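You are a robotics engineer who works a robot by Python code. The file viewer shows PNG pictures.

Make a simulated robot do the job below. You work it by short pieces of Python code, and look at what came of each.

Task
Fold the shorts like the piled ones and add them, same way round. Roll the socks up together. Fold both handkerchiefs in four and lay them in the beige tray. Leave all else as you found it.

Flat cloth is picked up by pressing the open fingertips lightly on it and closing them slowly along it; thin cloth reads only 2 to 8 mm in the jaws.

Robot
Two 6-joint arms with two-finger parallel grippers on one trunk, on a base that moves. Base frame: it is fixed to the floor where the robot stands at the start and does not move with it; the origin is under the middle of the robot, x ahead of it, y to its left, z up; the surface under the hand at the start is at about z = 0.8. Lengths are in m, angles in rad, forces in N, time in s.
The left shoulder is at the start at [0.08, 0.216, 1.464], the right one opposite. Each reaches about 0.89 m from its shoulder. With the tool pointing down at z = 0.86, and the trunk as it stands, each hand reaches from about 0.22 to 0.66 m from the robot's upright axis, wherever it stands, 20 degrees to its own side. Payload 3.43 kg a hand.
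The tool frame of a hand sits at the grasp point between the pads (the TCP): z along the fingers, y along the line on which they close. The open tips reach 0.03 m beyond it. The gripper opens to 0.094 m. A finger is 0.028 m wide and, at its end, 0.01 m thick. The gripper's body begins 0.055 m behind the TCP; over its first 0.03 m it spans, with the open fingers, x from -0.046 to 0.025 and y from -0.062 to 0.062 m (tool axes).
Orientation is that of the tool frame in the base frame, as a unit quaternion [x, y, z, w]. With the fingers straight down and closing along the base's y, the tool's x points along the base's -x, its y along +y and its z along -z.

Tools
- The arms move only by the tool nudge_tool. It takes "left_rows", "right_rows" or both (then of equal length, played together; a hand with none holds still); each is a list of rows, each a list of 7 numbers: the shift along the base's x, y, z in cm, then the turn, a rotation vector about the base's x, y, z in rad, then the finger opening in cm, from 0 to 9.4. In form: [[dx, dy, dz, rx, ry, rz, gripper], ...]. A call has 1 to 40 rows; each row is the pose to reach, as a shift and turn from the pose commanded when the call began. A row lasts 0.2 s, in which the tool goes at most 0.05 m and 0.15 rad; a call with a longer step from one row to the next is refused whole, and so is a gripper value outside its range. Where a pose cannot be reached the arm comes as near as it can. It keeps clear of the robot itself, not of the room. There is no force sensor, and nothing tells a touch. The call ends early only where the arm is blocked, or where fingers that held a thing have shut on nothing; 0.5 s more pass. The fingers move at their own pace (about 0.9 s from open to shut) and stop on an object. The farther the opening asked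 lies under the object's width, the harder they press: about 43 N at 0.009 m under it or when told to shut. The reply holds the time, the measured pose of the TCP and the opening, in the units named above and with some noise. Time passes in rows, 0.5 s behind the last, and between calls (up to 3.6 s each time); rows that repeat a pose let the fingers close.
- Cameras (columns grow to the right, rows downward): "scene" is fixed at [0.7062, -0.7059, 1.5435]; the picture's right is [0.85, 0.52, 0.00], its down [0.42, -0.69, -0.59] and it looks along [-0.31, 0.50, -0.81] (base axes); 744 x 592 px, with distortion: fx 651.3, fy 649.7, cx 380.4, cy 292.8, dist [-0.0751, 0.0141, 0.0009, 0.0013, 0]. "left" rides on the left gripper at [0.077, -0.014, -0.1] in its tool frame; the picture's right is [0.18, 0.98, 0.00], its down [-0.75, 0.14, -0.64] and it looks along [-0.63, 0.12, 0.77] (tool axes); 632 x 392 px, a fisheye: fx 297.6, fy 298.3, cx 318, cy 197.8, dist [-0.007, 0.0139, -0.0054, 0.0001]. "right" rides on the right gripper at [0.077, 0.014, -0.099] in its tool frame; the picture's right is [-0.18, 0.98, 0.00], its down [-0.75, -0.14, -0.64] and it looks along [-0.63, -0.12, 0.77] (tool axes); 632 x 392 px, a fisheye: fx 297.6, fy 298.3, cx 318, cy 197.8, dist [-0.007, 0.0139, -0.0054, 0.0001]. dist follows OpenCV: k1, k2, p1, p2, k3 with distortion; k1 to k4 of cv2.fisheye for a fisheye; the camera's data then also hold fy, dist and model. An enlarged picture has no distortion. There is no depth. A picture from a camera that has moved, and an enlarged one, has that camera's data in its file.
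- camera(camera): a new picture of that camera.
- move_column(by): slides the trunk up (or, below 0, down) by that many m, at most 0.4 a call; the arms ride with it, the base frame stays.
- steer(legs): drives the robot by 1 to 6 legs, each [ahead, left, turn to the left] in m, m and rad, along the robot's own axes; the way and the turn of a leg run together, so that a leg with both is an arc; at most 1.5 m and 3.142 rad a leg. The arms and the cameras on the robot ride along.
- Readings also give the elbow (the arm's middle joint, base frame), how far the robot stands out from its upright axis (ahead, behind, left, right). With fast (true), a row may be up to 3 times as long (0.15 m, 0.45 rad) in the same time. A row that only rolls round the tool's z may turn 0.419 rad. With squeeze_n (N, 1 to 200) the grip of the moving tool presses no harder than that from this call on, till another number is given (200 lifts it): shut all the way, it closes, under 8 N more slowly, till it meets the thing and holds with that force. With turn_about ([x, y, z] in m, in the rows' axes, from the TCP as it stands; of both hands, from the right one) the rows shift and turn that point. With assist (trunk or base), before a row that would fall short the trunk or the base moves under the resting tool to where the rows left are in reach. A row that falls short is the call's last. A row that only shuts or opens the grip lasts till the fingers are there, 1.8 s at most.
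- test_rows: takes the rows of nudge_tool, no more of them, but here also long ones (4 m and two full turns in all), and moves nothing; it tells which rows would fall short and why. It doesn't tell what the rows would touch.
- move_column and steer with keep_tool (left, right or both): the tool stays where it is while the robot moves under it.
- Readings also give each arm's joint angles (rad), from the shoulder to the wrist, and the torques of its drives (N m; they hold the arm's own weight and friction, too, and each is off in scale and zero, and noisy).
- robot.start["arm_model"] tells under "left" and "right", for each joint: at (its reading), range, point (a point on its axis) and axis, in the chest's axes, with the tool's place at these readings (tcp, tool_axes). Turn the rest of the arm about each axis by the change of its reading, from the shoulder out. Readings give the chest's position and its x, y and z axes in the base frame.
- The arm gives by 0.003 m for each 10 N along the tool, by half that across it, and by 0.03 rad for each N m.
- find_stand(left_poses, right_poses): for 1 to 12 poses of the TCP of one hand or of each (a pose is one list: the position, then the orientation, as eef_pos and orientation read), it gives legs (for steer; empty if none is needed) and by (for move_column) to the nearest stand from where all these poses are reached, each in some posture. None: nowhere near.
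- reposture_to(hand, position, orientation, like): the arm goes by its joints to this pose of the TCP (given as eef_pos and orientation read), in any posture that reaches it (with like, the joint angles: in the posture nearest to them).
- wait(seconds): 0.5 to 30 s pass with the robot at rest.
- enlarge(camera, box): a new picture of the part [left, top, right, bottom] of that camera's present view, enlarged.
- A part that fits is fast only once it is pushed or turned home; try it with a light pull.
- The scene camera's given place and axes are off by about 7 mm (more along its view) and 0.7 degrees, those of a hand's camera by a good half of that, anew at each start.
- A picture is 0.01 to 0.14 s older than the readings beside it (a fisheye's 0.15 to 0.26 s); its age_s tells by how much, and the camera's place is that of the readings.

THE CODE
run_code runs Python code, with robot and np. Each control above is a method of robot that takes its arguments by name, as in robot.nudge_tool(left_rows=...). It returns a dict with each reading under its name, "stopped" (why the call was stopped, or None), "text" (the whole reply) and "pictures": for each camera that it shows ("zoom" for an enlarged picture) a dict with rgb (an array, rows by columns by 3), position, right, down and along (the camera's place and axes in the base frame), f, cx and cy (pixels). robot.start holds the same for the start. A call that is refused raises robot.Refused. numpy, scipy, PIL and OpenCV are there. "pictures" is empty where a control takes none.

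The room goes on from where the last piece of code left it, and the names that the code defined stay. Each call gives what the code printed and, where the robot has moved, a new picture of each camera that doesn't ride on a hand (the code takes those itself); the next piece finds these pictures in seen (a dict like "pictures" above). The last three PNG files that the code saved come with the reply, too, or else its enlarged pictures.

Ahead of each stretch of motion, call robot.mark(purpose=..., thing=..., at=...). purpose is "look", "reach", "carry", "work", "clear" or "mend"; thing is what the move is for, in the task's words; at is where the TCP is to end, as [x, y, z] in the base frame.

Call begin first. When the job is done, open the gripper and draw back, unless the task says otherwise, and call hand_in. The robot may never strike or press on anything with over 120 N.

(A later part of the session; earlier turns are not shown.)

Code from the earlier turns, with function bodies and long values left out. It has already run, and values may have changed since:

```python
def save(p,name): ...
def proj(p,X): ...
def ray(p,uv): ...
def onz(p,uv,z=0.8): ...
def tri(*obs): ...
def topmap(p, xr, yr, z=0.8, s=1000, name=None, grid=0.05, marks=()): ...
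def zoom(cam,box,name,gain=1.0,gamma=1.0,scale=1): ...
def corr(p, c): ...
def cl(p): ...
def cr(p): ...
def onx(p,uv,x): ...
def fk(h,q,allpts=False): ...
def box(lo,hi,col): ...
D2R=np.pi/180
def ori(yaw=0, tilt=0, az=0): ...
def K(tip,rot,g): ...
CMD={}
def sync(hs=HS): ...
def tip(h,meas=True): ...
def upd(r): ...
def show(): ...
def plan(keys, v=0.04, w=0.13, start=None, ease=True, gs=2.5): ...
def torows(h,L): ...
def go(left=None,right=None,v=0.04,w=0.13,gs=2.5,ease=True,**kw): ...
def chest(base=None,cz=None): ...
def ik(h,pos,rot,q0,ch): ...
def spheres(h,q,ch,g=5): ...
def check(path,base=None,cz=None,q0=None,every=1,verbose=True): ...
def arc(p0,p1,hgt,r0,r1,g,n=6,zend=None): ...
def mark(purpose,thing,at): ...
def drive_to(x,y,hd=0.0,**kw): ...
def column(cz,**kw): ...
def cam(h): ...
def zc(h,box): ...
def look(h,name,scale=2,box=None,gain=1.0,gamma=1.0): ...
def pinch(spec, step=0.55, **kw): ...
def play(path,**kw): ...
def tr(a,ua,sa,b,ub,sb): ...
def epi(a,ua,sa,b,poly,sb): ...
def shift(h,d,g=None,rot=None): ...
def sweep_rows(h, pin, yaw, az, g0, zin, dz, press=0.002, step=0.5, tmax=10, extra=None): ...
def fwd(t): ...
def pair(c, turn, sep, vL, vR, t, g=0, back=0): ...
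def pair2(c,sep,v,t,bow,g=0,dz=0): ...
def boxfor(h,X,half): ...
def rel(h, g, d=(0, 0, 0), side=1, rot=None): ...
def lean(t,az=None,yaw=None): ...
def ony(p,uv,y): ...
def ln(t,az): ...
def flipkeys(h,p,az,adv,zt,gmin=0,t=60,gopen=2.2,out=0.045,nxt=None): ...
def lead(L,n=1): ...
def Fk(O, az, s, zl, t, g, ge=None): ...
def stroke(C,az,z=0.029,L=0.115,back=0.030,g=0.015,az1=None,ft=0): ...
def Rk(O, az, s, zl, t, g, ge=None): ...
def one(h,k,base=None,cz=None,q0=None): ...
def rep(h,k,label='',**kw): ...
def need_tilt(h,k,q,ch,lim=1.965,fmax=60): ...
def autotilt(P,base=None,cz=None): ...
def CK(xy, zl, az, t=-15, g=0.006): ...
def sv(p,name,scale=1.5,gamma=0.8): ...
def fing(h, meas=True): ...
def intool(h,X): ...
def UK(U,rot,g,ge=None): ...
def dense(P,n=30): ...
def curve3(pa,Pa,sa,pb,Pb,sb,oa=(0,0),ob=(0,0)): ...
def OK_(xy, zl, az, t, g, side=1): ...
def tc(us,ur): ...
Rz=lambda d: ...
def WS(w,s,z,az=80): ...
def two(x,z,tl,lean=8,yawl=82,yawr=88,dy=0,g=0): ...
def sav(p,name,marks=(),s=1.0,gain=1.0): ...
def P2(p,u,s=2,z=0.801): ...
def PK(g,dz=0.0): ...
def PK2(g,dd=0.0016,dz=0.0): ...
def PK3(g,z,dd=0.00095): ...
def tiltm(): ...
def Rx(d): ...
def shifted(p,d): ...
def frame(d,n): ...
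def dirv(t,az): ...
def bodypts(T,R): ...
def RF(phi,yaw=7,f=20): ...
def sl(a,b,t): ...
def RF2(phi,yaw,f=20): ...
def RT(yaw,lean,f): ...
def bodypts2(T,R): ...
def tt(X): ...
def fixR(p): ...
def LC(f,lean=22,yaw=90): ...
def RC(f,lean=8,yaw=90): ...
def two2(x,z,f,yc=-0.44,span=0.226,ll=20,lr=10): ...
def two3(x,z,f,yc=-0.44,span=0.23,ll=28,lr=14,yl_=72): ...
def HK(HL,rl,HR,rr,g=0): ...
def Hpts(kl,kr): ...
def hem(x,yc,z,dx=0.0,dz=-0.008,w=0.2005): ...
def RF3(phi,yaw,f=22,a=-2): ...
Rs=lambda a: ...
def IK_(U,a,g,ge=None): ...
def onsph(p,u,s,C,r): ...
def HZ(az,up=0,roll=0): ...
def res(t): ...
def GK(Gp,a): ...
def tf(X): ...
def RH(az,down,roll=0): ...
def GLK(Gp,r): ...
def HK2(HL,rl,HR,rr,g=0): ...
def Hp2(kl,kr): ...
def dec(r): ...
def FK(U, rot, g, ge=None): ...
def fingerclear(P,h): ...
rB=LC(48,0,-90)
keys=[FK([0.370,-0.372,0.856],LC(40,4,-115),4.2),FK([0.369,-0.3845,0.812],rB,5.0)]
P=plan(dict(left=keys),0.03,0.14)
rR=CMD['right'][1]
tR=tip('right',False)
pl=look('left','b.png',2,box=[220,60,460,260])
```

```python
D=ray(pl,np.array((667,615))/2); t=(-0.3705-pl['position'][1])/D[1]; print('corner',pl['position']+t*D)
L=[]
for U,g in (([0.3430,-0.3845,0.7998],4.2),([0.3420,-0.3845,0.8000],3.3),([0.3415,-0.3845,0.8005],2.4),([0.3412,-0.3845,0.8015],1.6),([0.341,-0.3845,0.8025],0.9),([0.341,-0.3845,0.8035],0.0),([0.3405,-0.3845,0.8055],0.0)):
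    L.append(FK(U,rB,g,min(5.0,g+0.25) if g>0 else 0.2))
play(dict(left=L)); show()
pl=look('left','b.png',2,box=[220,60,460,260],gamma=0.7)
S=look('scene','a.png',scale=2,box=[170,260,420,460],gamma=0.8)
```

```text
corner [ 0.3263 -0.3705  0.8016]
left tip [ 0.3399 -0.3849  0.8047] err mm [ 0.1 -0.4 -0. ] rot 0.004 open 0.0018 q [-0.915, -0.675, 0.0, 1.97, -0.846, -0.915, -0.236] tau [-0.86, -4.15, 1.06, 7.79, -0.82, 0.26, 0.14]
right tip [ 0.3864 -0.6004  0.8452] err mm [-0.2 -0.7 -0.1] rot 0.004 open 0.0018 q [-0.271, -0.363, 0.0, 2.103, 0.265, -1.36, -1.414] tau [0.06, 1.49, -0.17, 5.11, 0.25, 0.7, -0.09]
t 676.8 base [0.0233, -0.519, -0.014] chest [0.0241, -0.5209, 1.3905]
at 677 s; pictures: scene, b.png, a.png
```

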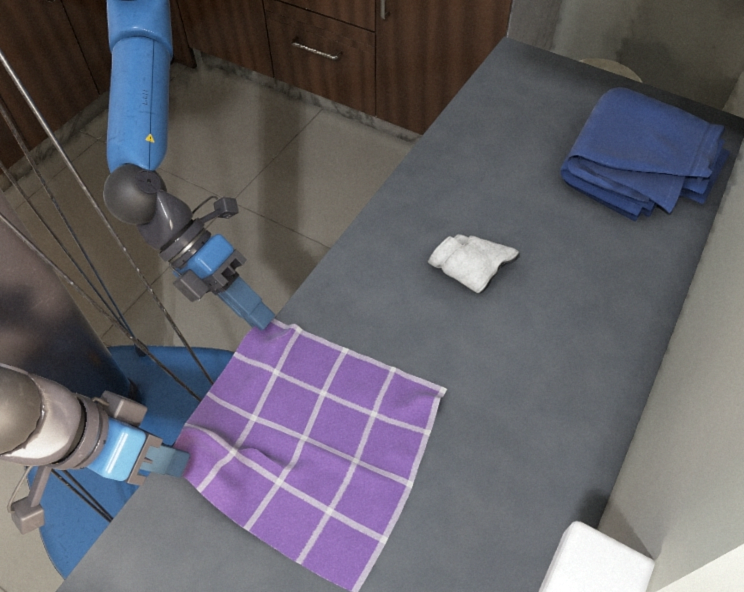

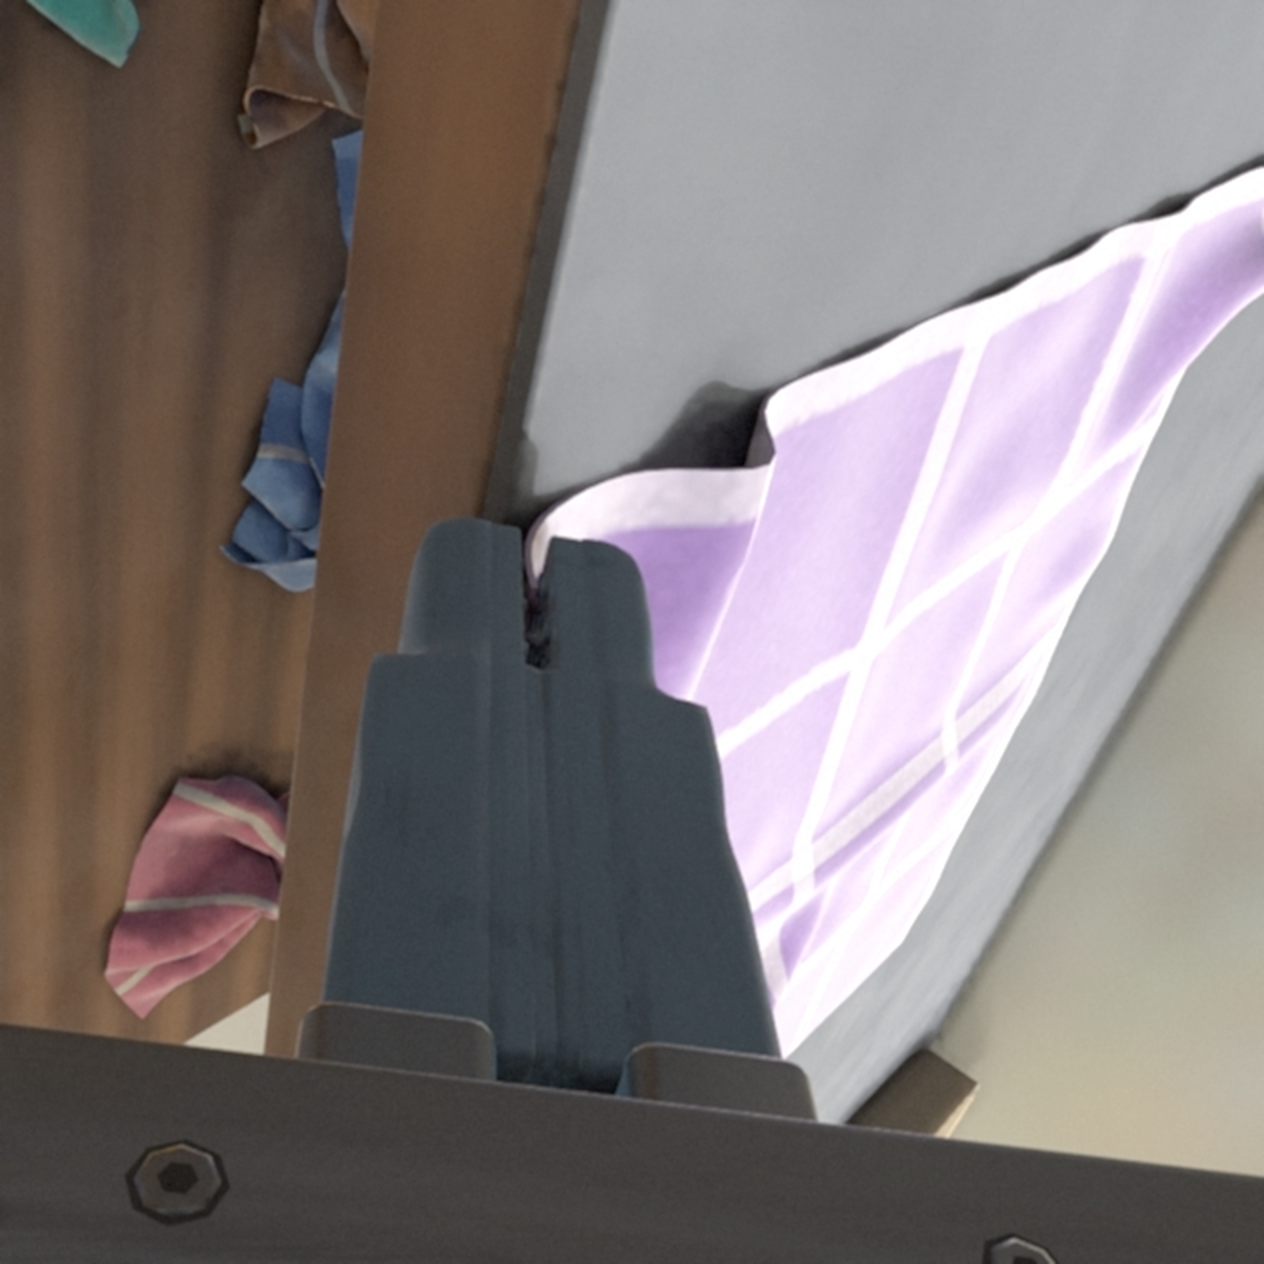

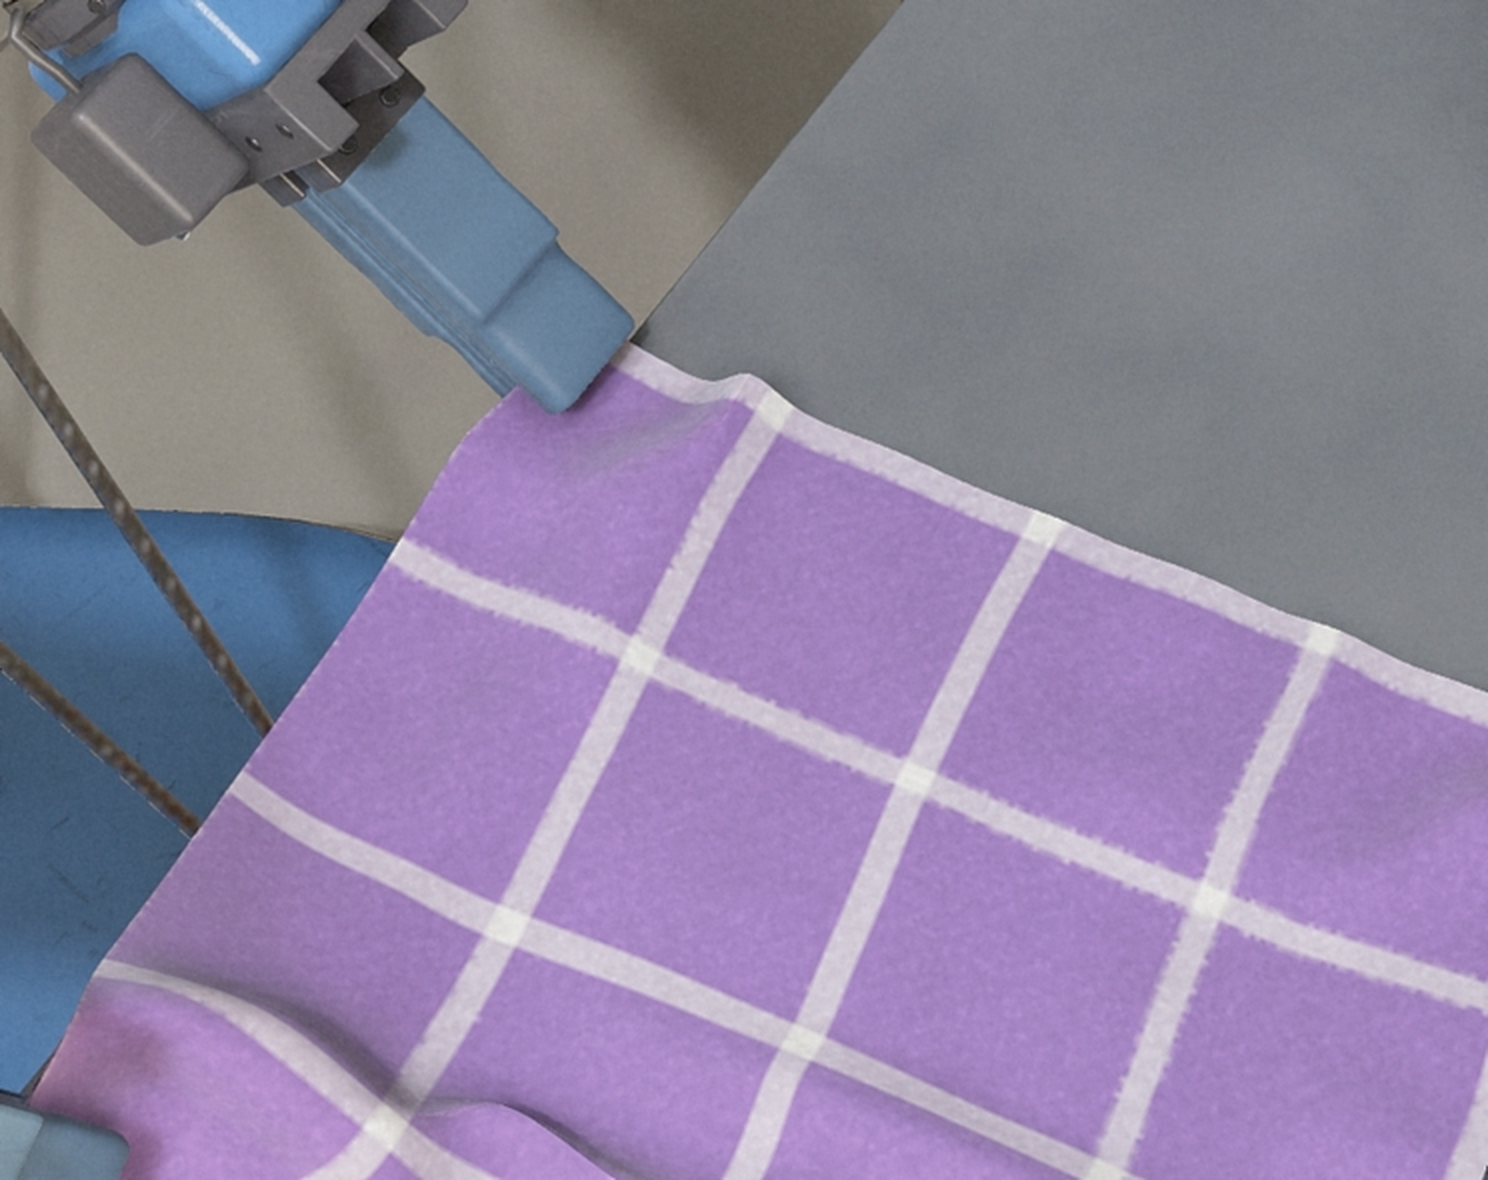

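```python
S=look('scene','a.png',scale=2,box=[140,300,490,592],gamma=0.8)
pr=look('right','c.png',2,gamma=0.8)
pl=look('left','b.png',2,gamma=1.2)
```

```text
at 677 s; pictures: a.png, c.png, b.png
```

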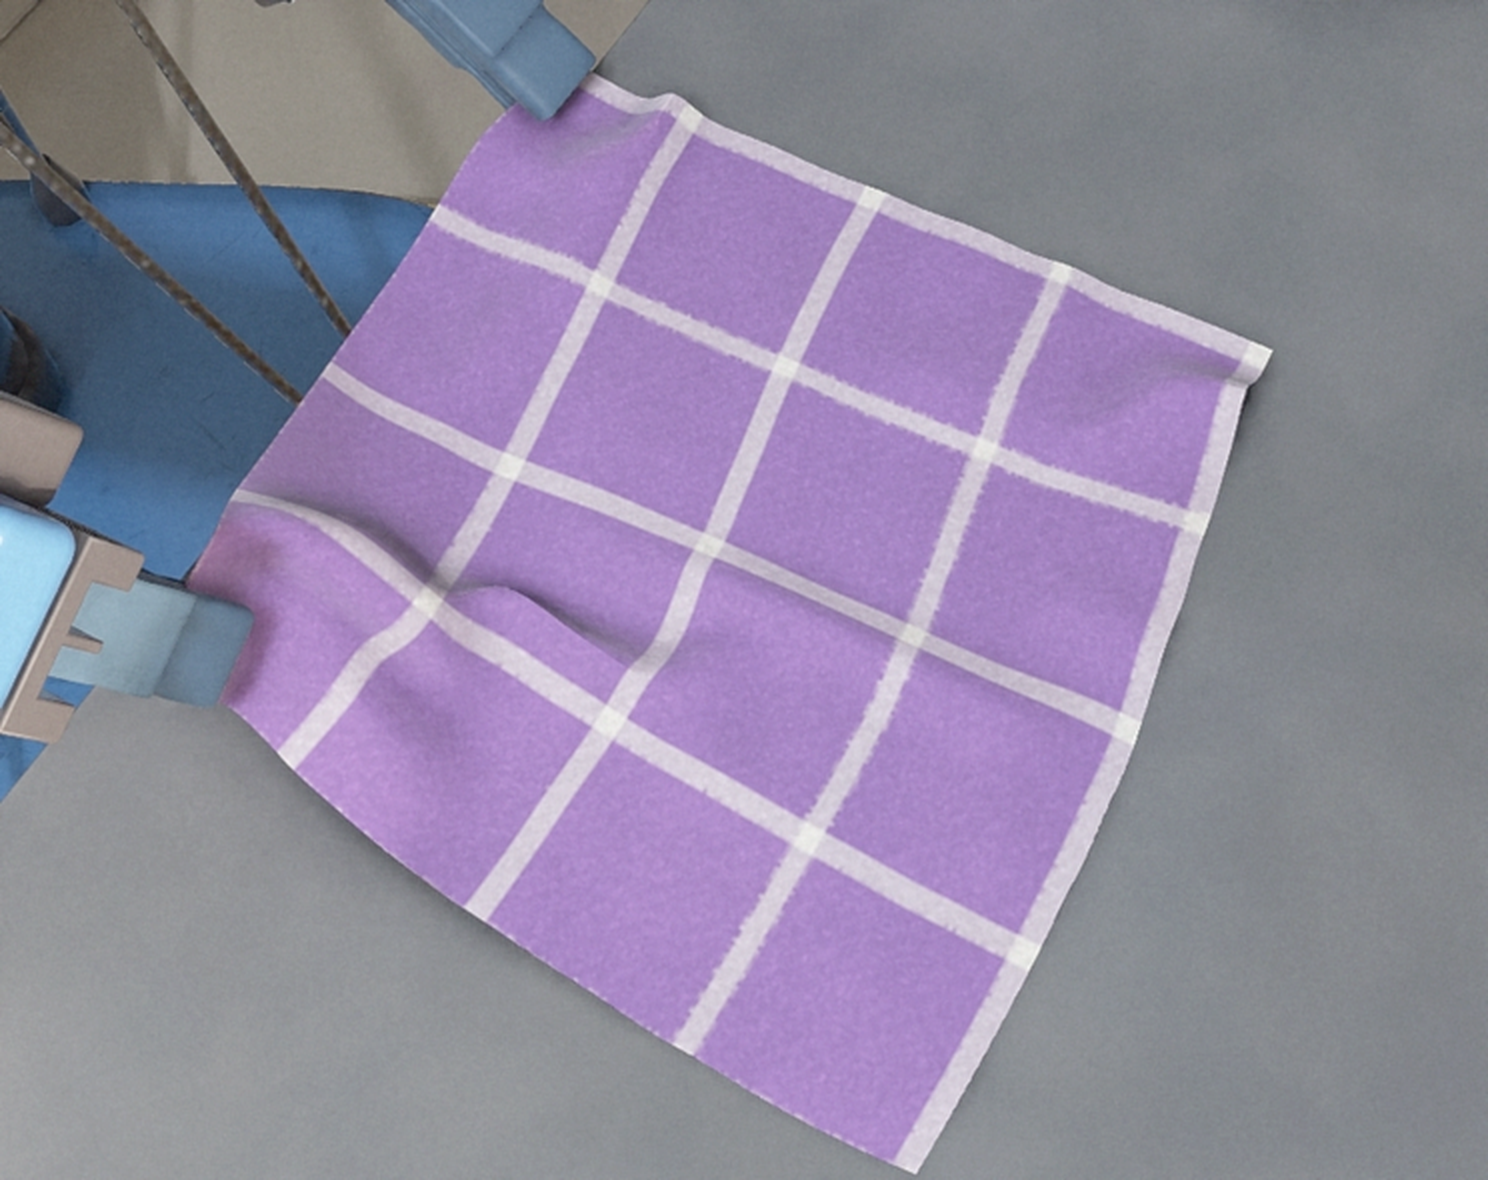

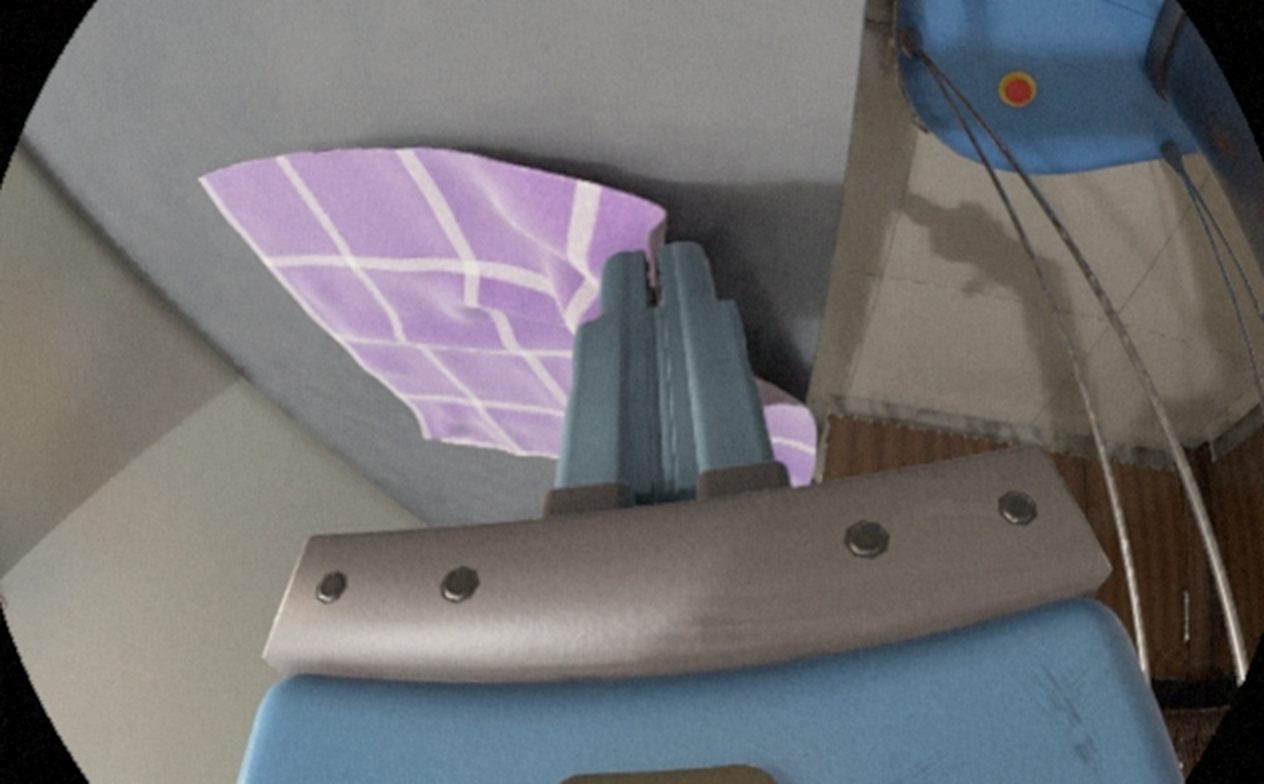

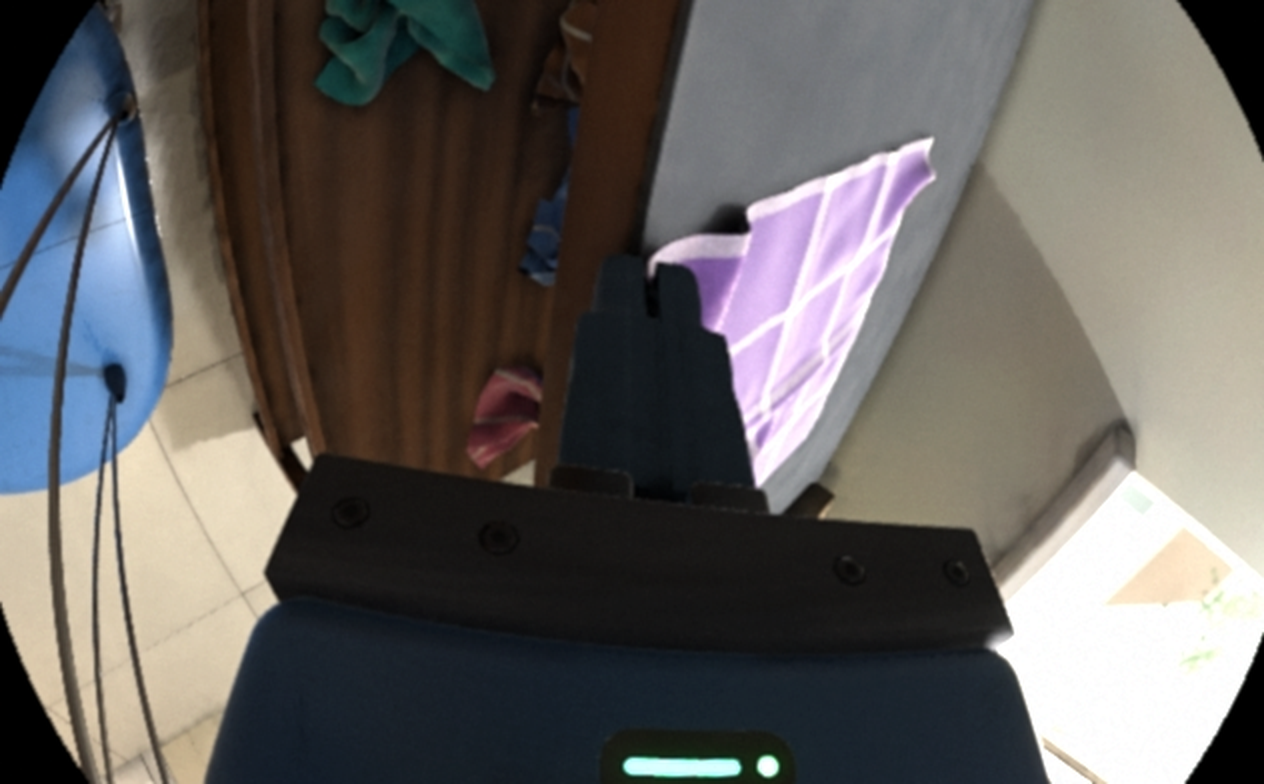

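```python
Ss=shifted(S,[0.0035,-0.0035,0])
G={(1,0):(690,120),(2,0):(873,198),(3,0):(1060,272),(4,0):(1257,355),
(0,1):(437,212),(1,1):(598,284),(2,1):(785,367),(3,1):(987,450),(4,1):(1195,522),
(0,2):(328,374),(1,2):(510,466),(2,2):(708,546),(3,2):(912,636),(4,2):(1128,727),
(1,3):(428,600),(2,3):(610,719),(3,3):(808,837),(4,3):(1022,951),
(1,4):(288,760),(2,4):(477,913),(3,4):(686,1048),(4,4):(906,1166)}
W={k:P2(Ss,v) for k,v in G.items()}
for j in range(5): print(j,[np.round(W[(i,j)][:2],3).tolist() if (i,j) in W else None for i in range(5)])
print('O',P2(Ss,(1272,350)),'D',P2(Ss,(916,1173)))
print('lengths along j', [[round(float(np.linalg.norm(W[(i,j+1)]-W[(i,j)])),4) for j in range(4)] for i in (2,3,4)])
print('lengths along i', [[round(float(np.linalg.norm(W[(i+1,j)]-W[(i,j)])),4) for i in (1,2,3)] for j in range(5)])
prr=fixR(pr); print('D right cam',P2(prr,(199,178)), P2(prr,(280,157)),P2(prr,(405,149)))
print('O left cam',P2(pl,(931,138)))
print(dec(CMD['right'][1]),dec(CMD['left'][1]))
```

```text
0 [None, [0.383, -0.367], [0.453, -0.36], [0.521, -0.352], [0.591, -0.346]]
1 [[0.331, -0.44], [0.393, -0.434], [0.462, -0.428], [0.533, -0.419], [0.601, -0.406]]
2 [[0.338, -0.505], [0.408, -0.501], [0.476, -0.49], [0.545, -0.482], [0.615, -0.473]]
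3 [None, [0.413, -0.549], [0.482, -0.55], [0.551, -0.548], [0.62, -0.544]]
4 [None, [0.409, -0.608], [0.483, -0.614], [0.554, -0.614], [0.622, -0.608]]
O [ 0.5938 -0.3415  0.801 ] D [ 0.6253 -0.6078  0.801 ]
lengths along j [[0.068, 0.0642, 0.0597, 0.0646], [0.0677, 0.0646, 0.0664, 0.0651], [0.0615, 0.0682, 0.0711, 0.0638]]
lengths along i [[0.0706, 0.0684, 0.07], [0.0696, 0.0711, 0.0689], [0.0691, 0.0695, 0.0701], [0.069, 0.0692, 0.0691], [0.0744, 0.0714, 0.068]]
D right cam [ 0.6187 -0.6111  0.801 ] [ 0.5493 -0.6168  0.801 ] [ 0.4832 -0.6153  0.801 ]
O left cam [ 0.583  -0.3465  0.801 ]
(np.float64(18.0), np.float64(20.000000000000004), np.float64(91.99999999999999)) (np.float64(48.0), np.float64(-6.3611093629270335e-15), np.float64(-89.99999999999999))
at 677 s; pictures: none, as the robot has not moved
```

```python
def HK3(HL,rl,HR,rr,g=0):
    ML,MR=rl.as_matrix(),rr.as_matrix()
    return K(np.array(HL)+0.014*ML[:,0]+0.019*ML[:,2],rl,g),K(np.array(HR)+0.014*MR[:,0]+0.016*MR[:,2],rr,g)
def Hp3(kl,kr):
    ML,MR=kl[1].as_matrix(),kr[1].as_matrix()
    return kl[0]+0.011*ML[:,2]-0.014*ML[:,0], kr[0]+0.014*MR[:,2]-0.014*MR[:,0]
a,b=Hp3(CMD['left'],CMD['right']); print(a,b,np.linalg.norm(a-b))
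ks=[]
for HL,HR,fl,fr,lr in (([0.328,-0.395,0.842],[0.353,-0.602,0.850],42,28,14),([0.315,-0.394,0.846],[0.329,-0.607,0.846],36,36,10)):
    ks.append(HK3(HL,Rz(3)*LC(fl,-3,-90),HR,Rz(3)*RC(fr,lr,90))); print(np.linalg.norm(np.array(HL)-HR))
P=plan(dict(left=[k[0] for k in ks],right=[k[1] for k in ks]),0.012,0.08)
print([round(float(np.linalg.norm(np.subtract(*Hp3(a,b)))),3) for a,b in zip(P['left'],P['right'])])
print(robot.test_rows(left_rows=torows('left',P['left']),right_rows=torows('right',P['right']))['text'])
check(P,every=3); print(fingerclear(P,'left'))
```

```text
[ 0.3257 -0.3985  0.8175] [ 0.38  -0.592  0.864] 0.2062875233929309
0.20865761428713783
0.21345959805077866
[0.206, 0.206, 0.208, 0.21, 0.212, 0.213]
every row is in reach
 0 | l [-0.88 -0.68  2.00 -0.80 -0.91 -0.29] e0.000 wall0.467 sill0.48 tab9.000 | r [-0.28 -0.39  2.11  0.24 -1.30 -1.41] e0.000 wall0.403 sill0.36 tab0.096 | gap 0.180
 3 | l [-0.71 -0.69  2.12 -0.54 -0.94 -0.60] e0.000 wall0.467 sill0.47 tab9.000 | r [-0.44 -0.56  2.14  0.03 -1.01 -1.26] e0.000 wall0.448 sill0.40 tab0.111 | gap 0.163
 5 | l [-0.70 -0.70  2.17 -0.45 -1.00 -0.66] e0.000 wall0.479 sill0.47 tab9.000 | r [-0.60 -0.64  2.14 -0.19 -0.87 -1.02] e0.000 wall0.464 sill0.43 tab0.107 | gap 0.160
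[np.float64(9.5), np.float64(16.0), np.float64(21.4), np.float64(24.5), np.float64(30.1), np.float64(33.7)]
at 677 s; pictures: scene
```

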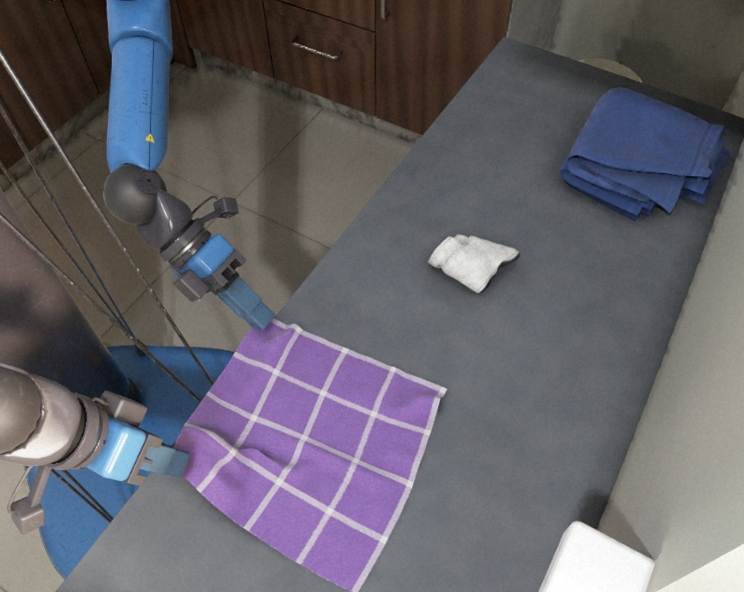

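```python
mark('work','purple handkerchief',P['right'][-1][0])
play(P); show()
S=look('scene','a.png',scale=2,box=[120,290,480,592],gamma=0.8)
pr=look('right','c.png',2,gamma=0.8)
pl=look('left','b.png',2,gamma=1.2)
```

```text
left tip [ 0.3262 -0.3811  0.8303] err mm [ 0.3 -0.7  0.3] rot 0.001 open 0.0018 q [-0.696, -0.702, 0.0, 2.169, -0.452, -1.0, -0.668] tau [-1.25, -4.34, 1.37, 8.6, -0.49, 0.42, 0.14]
right tip [ 0.3397 -0.6184  0.8308] err mm [-0.5 -0.9 -0.5] rot 0.005 open 0.0018 q [-0.609, -0.639, 0.0, 2.142, -0.192, -0.881, -1.012] tau [0.41, -2.21, -0.07, 5.13, -0.17, 0.95, -0.22]
t 678.4 base [0.0232, -0.5191, -0.014] chest [0.0242, -0.5213, 1.3905]
at 679 s; pictures: scene, a.png, c.png, b.png
```

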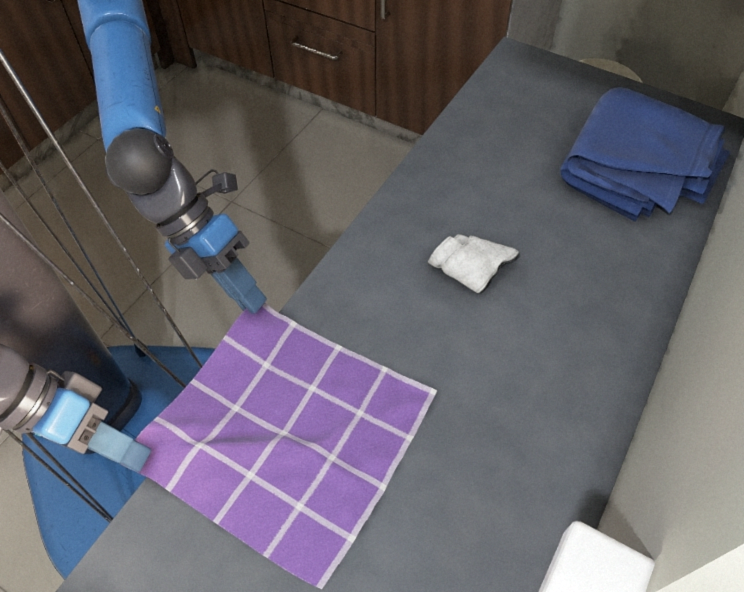

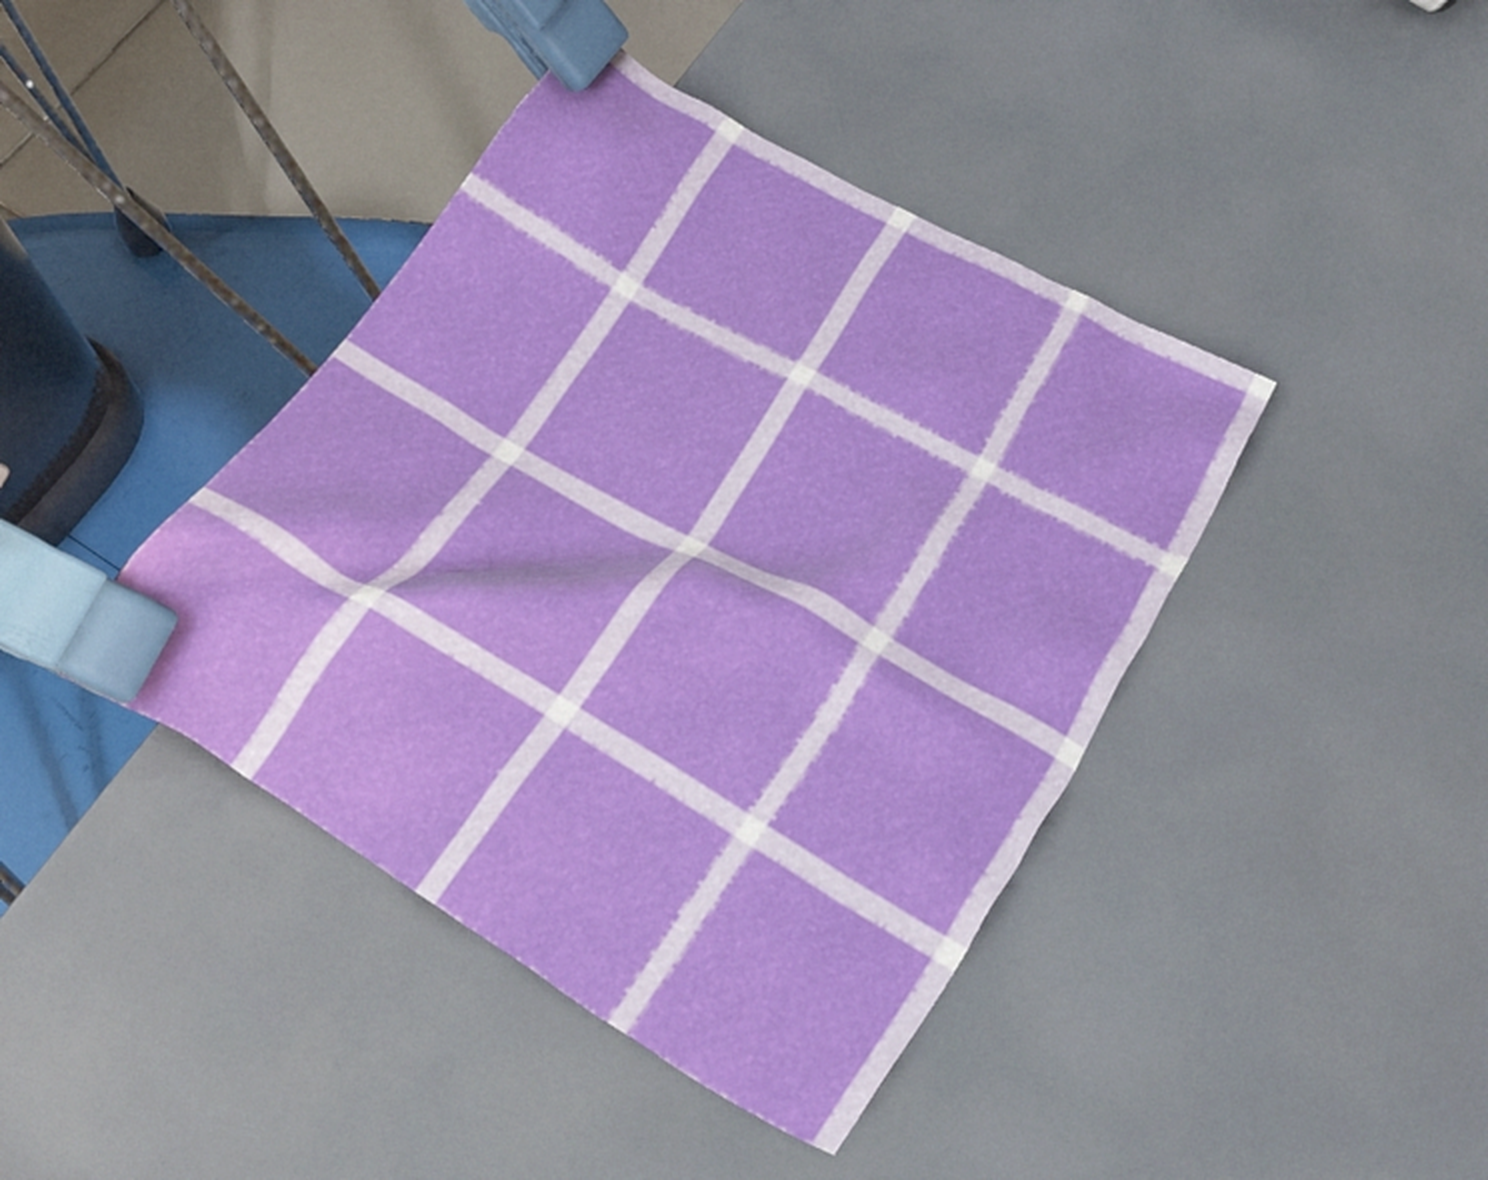

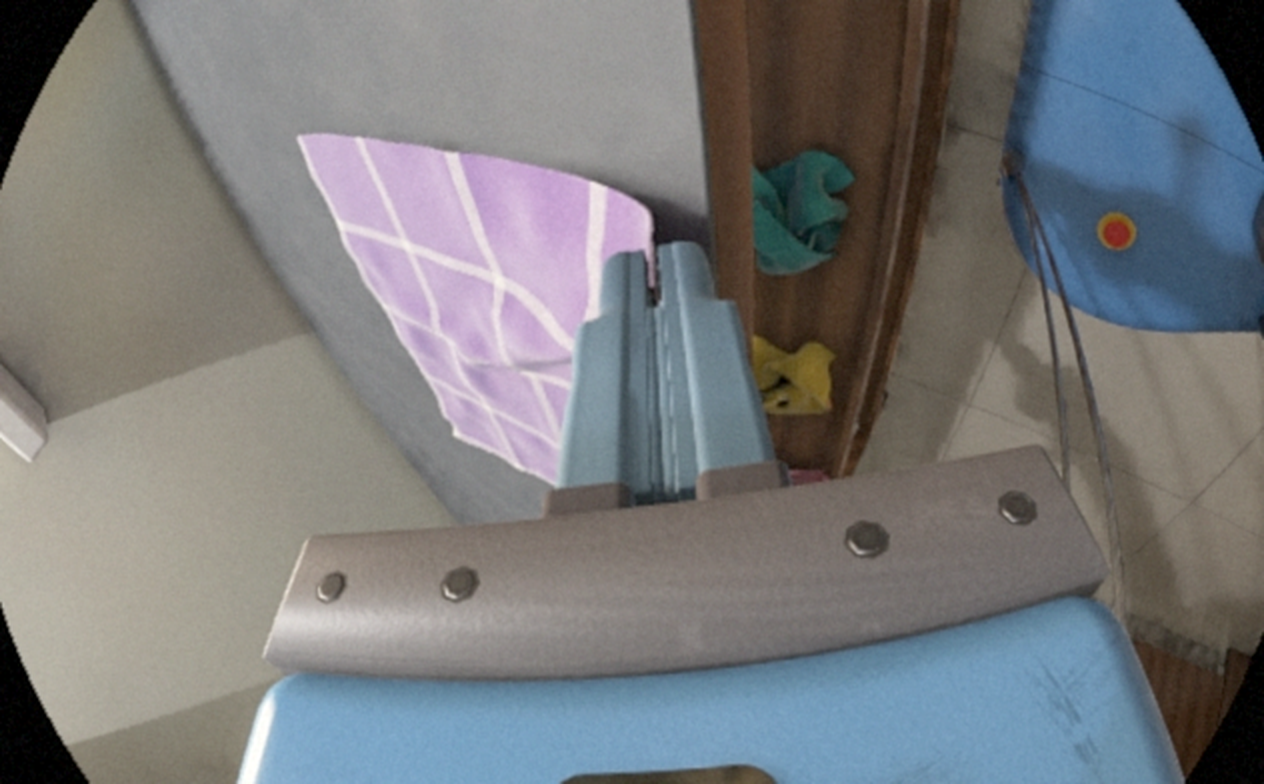

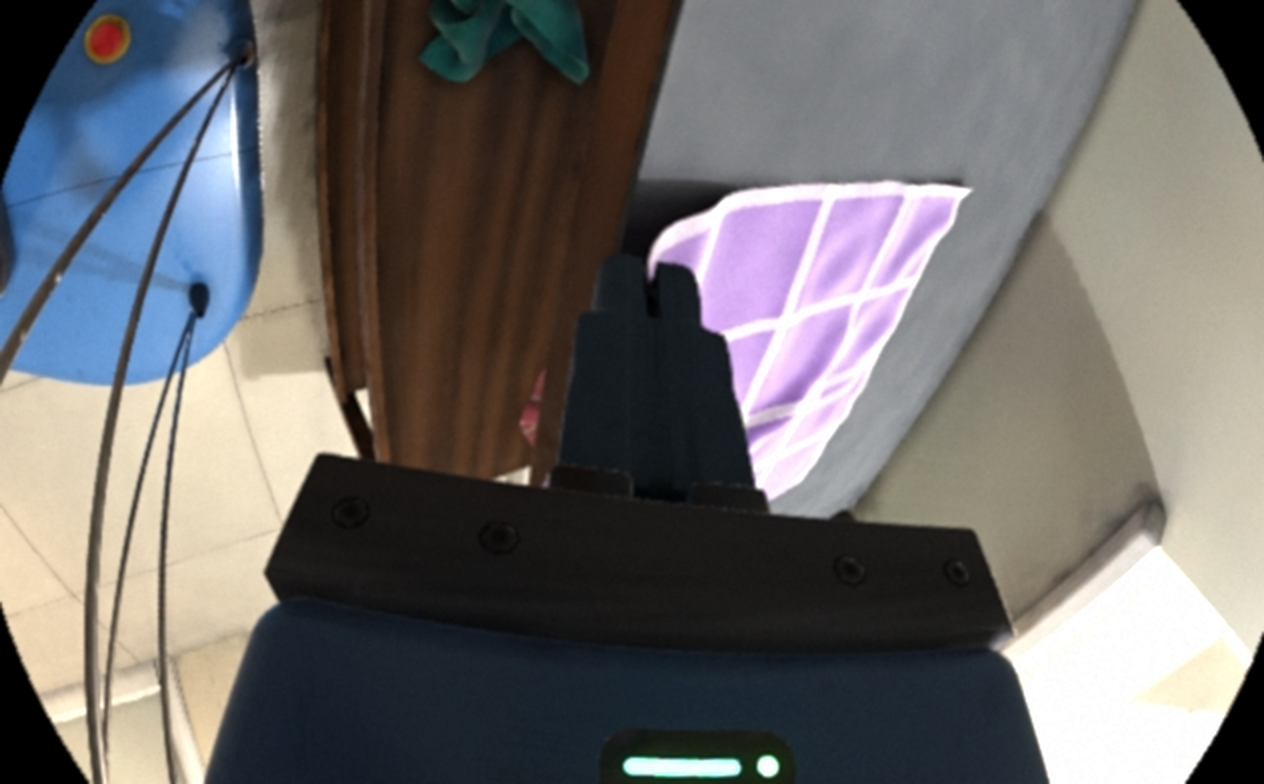

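```python
Ss=shifted(S,[0,-0.0035,0])
G={(1,0):(730,130),(2,0):(902,218),(3,0):(1078,301),(4,0):(1262,386),
(1,1):(625,287),(2,1):(801,374),(3,1):(984,468),(4,1):(1172,566),
(1,2):(508,452),(2,2):(690,546),(3,2):(877,639),(4,2):(1070,754),
(1,3):(367,596),(2,3):(561,710),(3,3):(751,829),(4,3):(948,954),
(1,4):(241,770),(2,4):(426,897),(3,4):(618,1027),(4,4):(824,1147)}
W={k:P2(Ss,v) for k,v in G.items()}
for j in range(5): print(j,[np.round(W[(i,j)][:2],3).tolist() if (i,j) in W else None for i in range(5)])
print('O',P2(Ss,(1277,383)),'D',P2(Ss,(834,1155)))
prr=fixR(pr); print('D right cam',P2(prr,(297,135)), P2(prr,(359,138)),P2(prr,(451,152)))
print('O left cam',P2(pl,(972,189)),P2(pl,(912,186)),P2(pl,(832,188)))
print('tri O',tr(Ss,(1277,383),2,pl,(972,189),2),'tri D',tr(Ss,(834,1155),2,prr,(297,135),2))
print('stripe1 ends',tr(Ss,(241,770),2,prr,(598,184),2),tr(Ss,(733,120),2,pl,(720,199),2))
```

```text
0 [None, [0.367, -0.362], [0.439, -0.361], [0.508, -0.358], [0.577, -0.353]]
1 [None, [0.373, -0.433], [0.443, -0.429], [0.514, -0.426], [0.583, -0.424]]
2 [None, [0.377, -0.502], [0.447, -0.498], [0.516, -0.493], [0.586, -0.493]]
3 [None, [0.37, -0.564], [0.445, -0.562], [0.516, -0.562], [0.586, -0.562]]
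4 [None, [0.373, -0.627], [0.445, -0.627], [0.515, -0.627], [0.584, -0.623]]
O [ 0.5812 -0.3499  0.801 ] D [ 0.5873 -0.6236  0.801 ]
D right cam [ 0.5819 -0.6278  0.801 ] [ 0.513  -0.6302  0.801 ] [ 0.4466 -0.6296  0.801 ]
O left cam [ 0.5904 -0.3583  0.801 ] [ 0.507  -0.3596  0.801 ] [ 0.4372 -0.3623  0.801 ]
tri O (array([ 0.5814, -0.3546,  0.8052]), np.float64(0.0025)) tri D (array([ 0.5874, -0.6248,  0.799 ]), np.float64(0.0014))
stripe1 ends (array([ 0.3753, -0.6284,  0.8037]), np.float64(0.0016)) (array([ 0.368 , -0.3622,  0.8076]), np.float64(0.0008))
at 679 s; pictures: none, as the robot has not moved
```

```python
def hk(x,z,f,yc,ll=-3,lr=8,a=1.3,w=0.215):
    v=np.array([np.sin(a*D2R),-np.cos(a*D2R),0]); c=np.array([x,yc,z])
    return HK3(c-v*w/2,Rz(a)*LC(f,ll,-90),c+v*w/2,Rz(a)*RC(f,lr,90))
ks=[hk(0.353,0.890,26,-0.498,a=2.5,w=0.214),hk(0.400,0.922,15,-0.495,a=2),hk(0.448,0.929,8,-0.493),hk(0.503,0.897,-3,-0.4915),hk(0.545,0.856,-9,-0.4905,lr=6)]
rl=Rz(1.3)*LC(-10,-2,-90); rr=Rz(1.3)*RC(-10,5,90)
ks.append((K([0.5605,-0.3690,0.809],rl,0),K([0.5685,-0.6100,0.8095],rr,0)))
for k in ks:
    a,b=Hp3(*k); print(np.round(a,3),np.round(b,3),round(np.linalg.norm(a-b),4))
P=plan(dict(left=[k[0] for k in ks],right=[k[1] for k in ks]),[0.028,0.028,0.028,0.025,0.02,0.012],0.1)
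print([round(float(np.linalg.norm(np.subtract(*Hp3(a,b)))),3) for a,b in zip(P['left'],P['right'])])
print(robot.test_rows(left_rows=torows('left',P['left']),right_rows=torows('right',P['right']))['text'])
check(P,every=2);
```

```text
[ 0.348 -0.391  0.89 ] [ 0.358 -0.605  0.89 ] 0.214
[ 0.396 -0.388  0.922] [ 0.404 -0.602  0.922] 0.215
[ 0.446 -0.386  0.929] [ 0.45  -0.6    0.929] 0.215
[ 0.501 -0.384  0.897] [ 0.505 -0.599  0.897] 0.215
[ 0.543 -0.383  0.856] [ 0.547 -0.598  0.856] 0.215
[ 0.564 -0.382  0.828] [ 0.571 -0.597  0.826] 0.2153
[0.214, 0.214, 0.214, 0.215, 0.215, 0.215, 0.215, 0.215, 0.215, 0.215, 0.215, 0.215, 0.215, 0.215, 0.215, 0.215]
every row is in reach
 0 | l [-0.61 -0.67  2.22 -0.35 -1.06 -0.82] e0.000 wall0.471 sill0.46 tab9.000 | r [-0.56 -0.61  2.19 -0.14 -0.99 -1.08] e0.000 wall0.458 sill0.42 tab0.122 | gap 0.159
 2 | l [-0.36 -0.50  2.31 -0.11 -1.41 -1.17] e0.000 wall0.430 sill0.40 tab0.149 | r [-0.44 -0.43  2.27 -0.02 -1.41 -1.21] e0.000 wall0.420 sill0.36 tab0.150 | gap 0.157
 4 | l [-0.22 -0.24  2.25 -0.01 -1.76 -1.31] e0.000 wall0.368 sill0.35 tab0.171 | r [-0.34 -0.18  2.20  0.07 -1.75 -1.28] e0.000 wall0.360 sill0.30 tab0.172 | gap 0.158
 6 | l [-0.16 -0.02  2.07  0.03 -1.93 -1.37] e0.000 wall0.304 sill0.29 tab0.181 | r [-0.28  0.03  2.01  0.12 -1.90 -1.29] e0.000 wall0.298 sill0.24 tab0.182 | gap 0.158
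 8 | l [-0.12  0.15  1.78  0.06 -1.96 -1.39] e0.000 wall0.250 sill0.25 tab0.158 | r [-0.24  0.20  1.72  0.15 -1.92 -1.32] e0.000 wall0.244 sill0.19 tab0.159 | gap 0.158
10 | l [-0.10  0.26  1.54  0.07 -1.90 -1.41] e0.000 wall0.212 sill0.23 tab0.126 | r [-0.23  0.32  1.46  0.14 -1.86 -1.34] e0.000 wall0.206 sill0.16 tab0.128 | gap 0.156
12 | l [-0.10  0.35  1.33  0.07 -1.83 -1.42] e0.000 wall0.186 sill0.20 tab0.100 | r [-0.22  0.42  1.23  0.13 -1.79 -1.36] e0.000 wall0.179 sill0.12 tab0.102 | gap 0.154
14 | l [-0.10  0.41  1.19  0.06 -1.76 -1.43] e0.000 wall0.172 sill0.19 tab0.083 | r [-0.22  0.48  1.07  0.12 -1.71 -1.37] e0.000 wall0.164 sill0.11 tab0.084 | gap 0.152
15 | l [-0.10  0.42  1.16  0.06 -1.75 -1.43] e0.000 wall0.169 sill0.19 tab0.079 | r [-0.22  0.49  1.04  0.12 -1.69 -1.38] e0.000 wall0.161 sill0.10 tab0.079 | gap 0.151
at 679 s; pictures: scene
```

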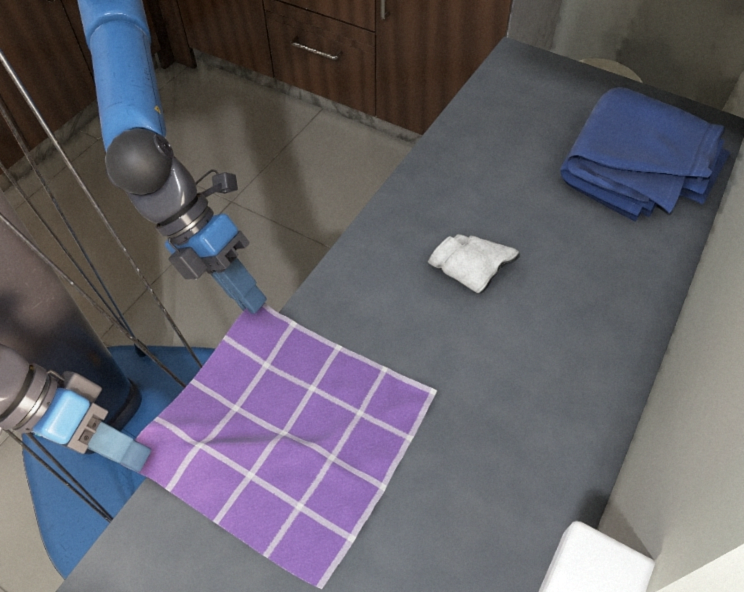

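```python
mark('work','purple handkerchief',P['right'][-1][0])
play({h:P[h][:14] for h in P}); show()
S=look('scene','a.png',scale=2,box=[180,290,520,592],gamma=0.8)
pr=look('right','c.png',2,gamma=0.8)
pl=look('left','b.png',2,gamma=1.0)
```

```text
left tip [ 0.552  -0.3701  0.821 ] err mm [-0.5 -0.5  0.6] rot 0.006 open 0.0018 q [-0.091, 0.374, 0.0, 1.271, 0.072, -1.801, -1.429] tau [-1.03, 15.21, 1.22, 8.65, 0.09, -0.18, 0.12]
right tip [ 0.559  -0.6111  0.8219] err mm [-0.3 -1.  -0.1] rot 0.006 open 0.0018 q [-0.22, 0.447, 0.0, 1.155, 0.131, -1.749, -1.367] tau [-0.13, 13.34, -0.05, 4.62, 0.14, -0.32, -0.12]
t 681.9 base [0.0233, -0.519, -0.014] chest [0.0242, -0.5212, 1.3905]
at 682 s; pictures: scene, a.png, c.png, b.png
```

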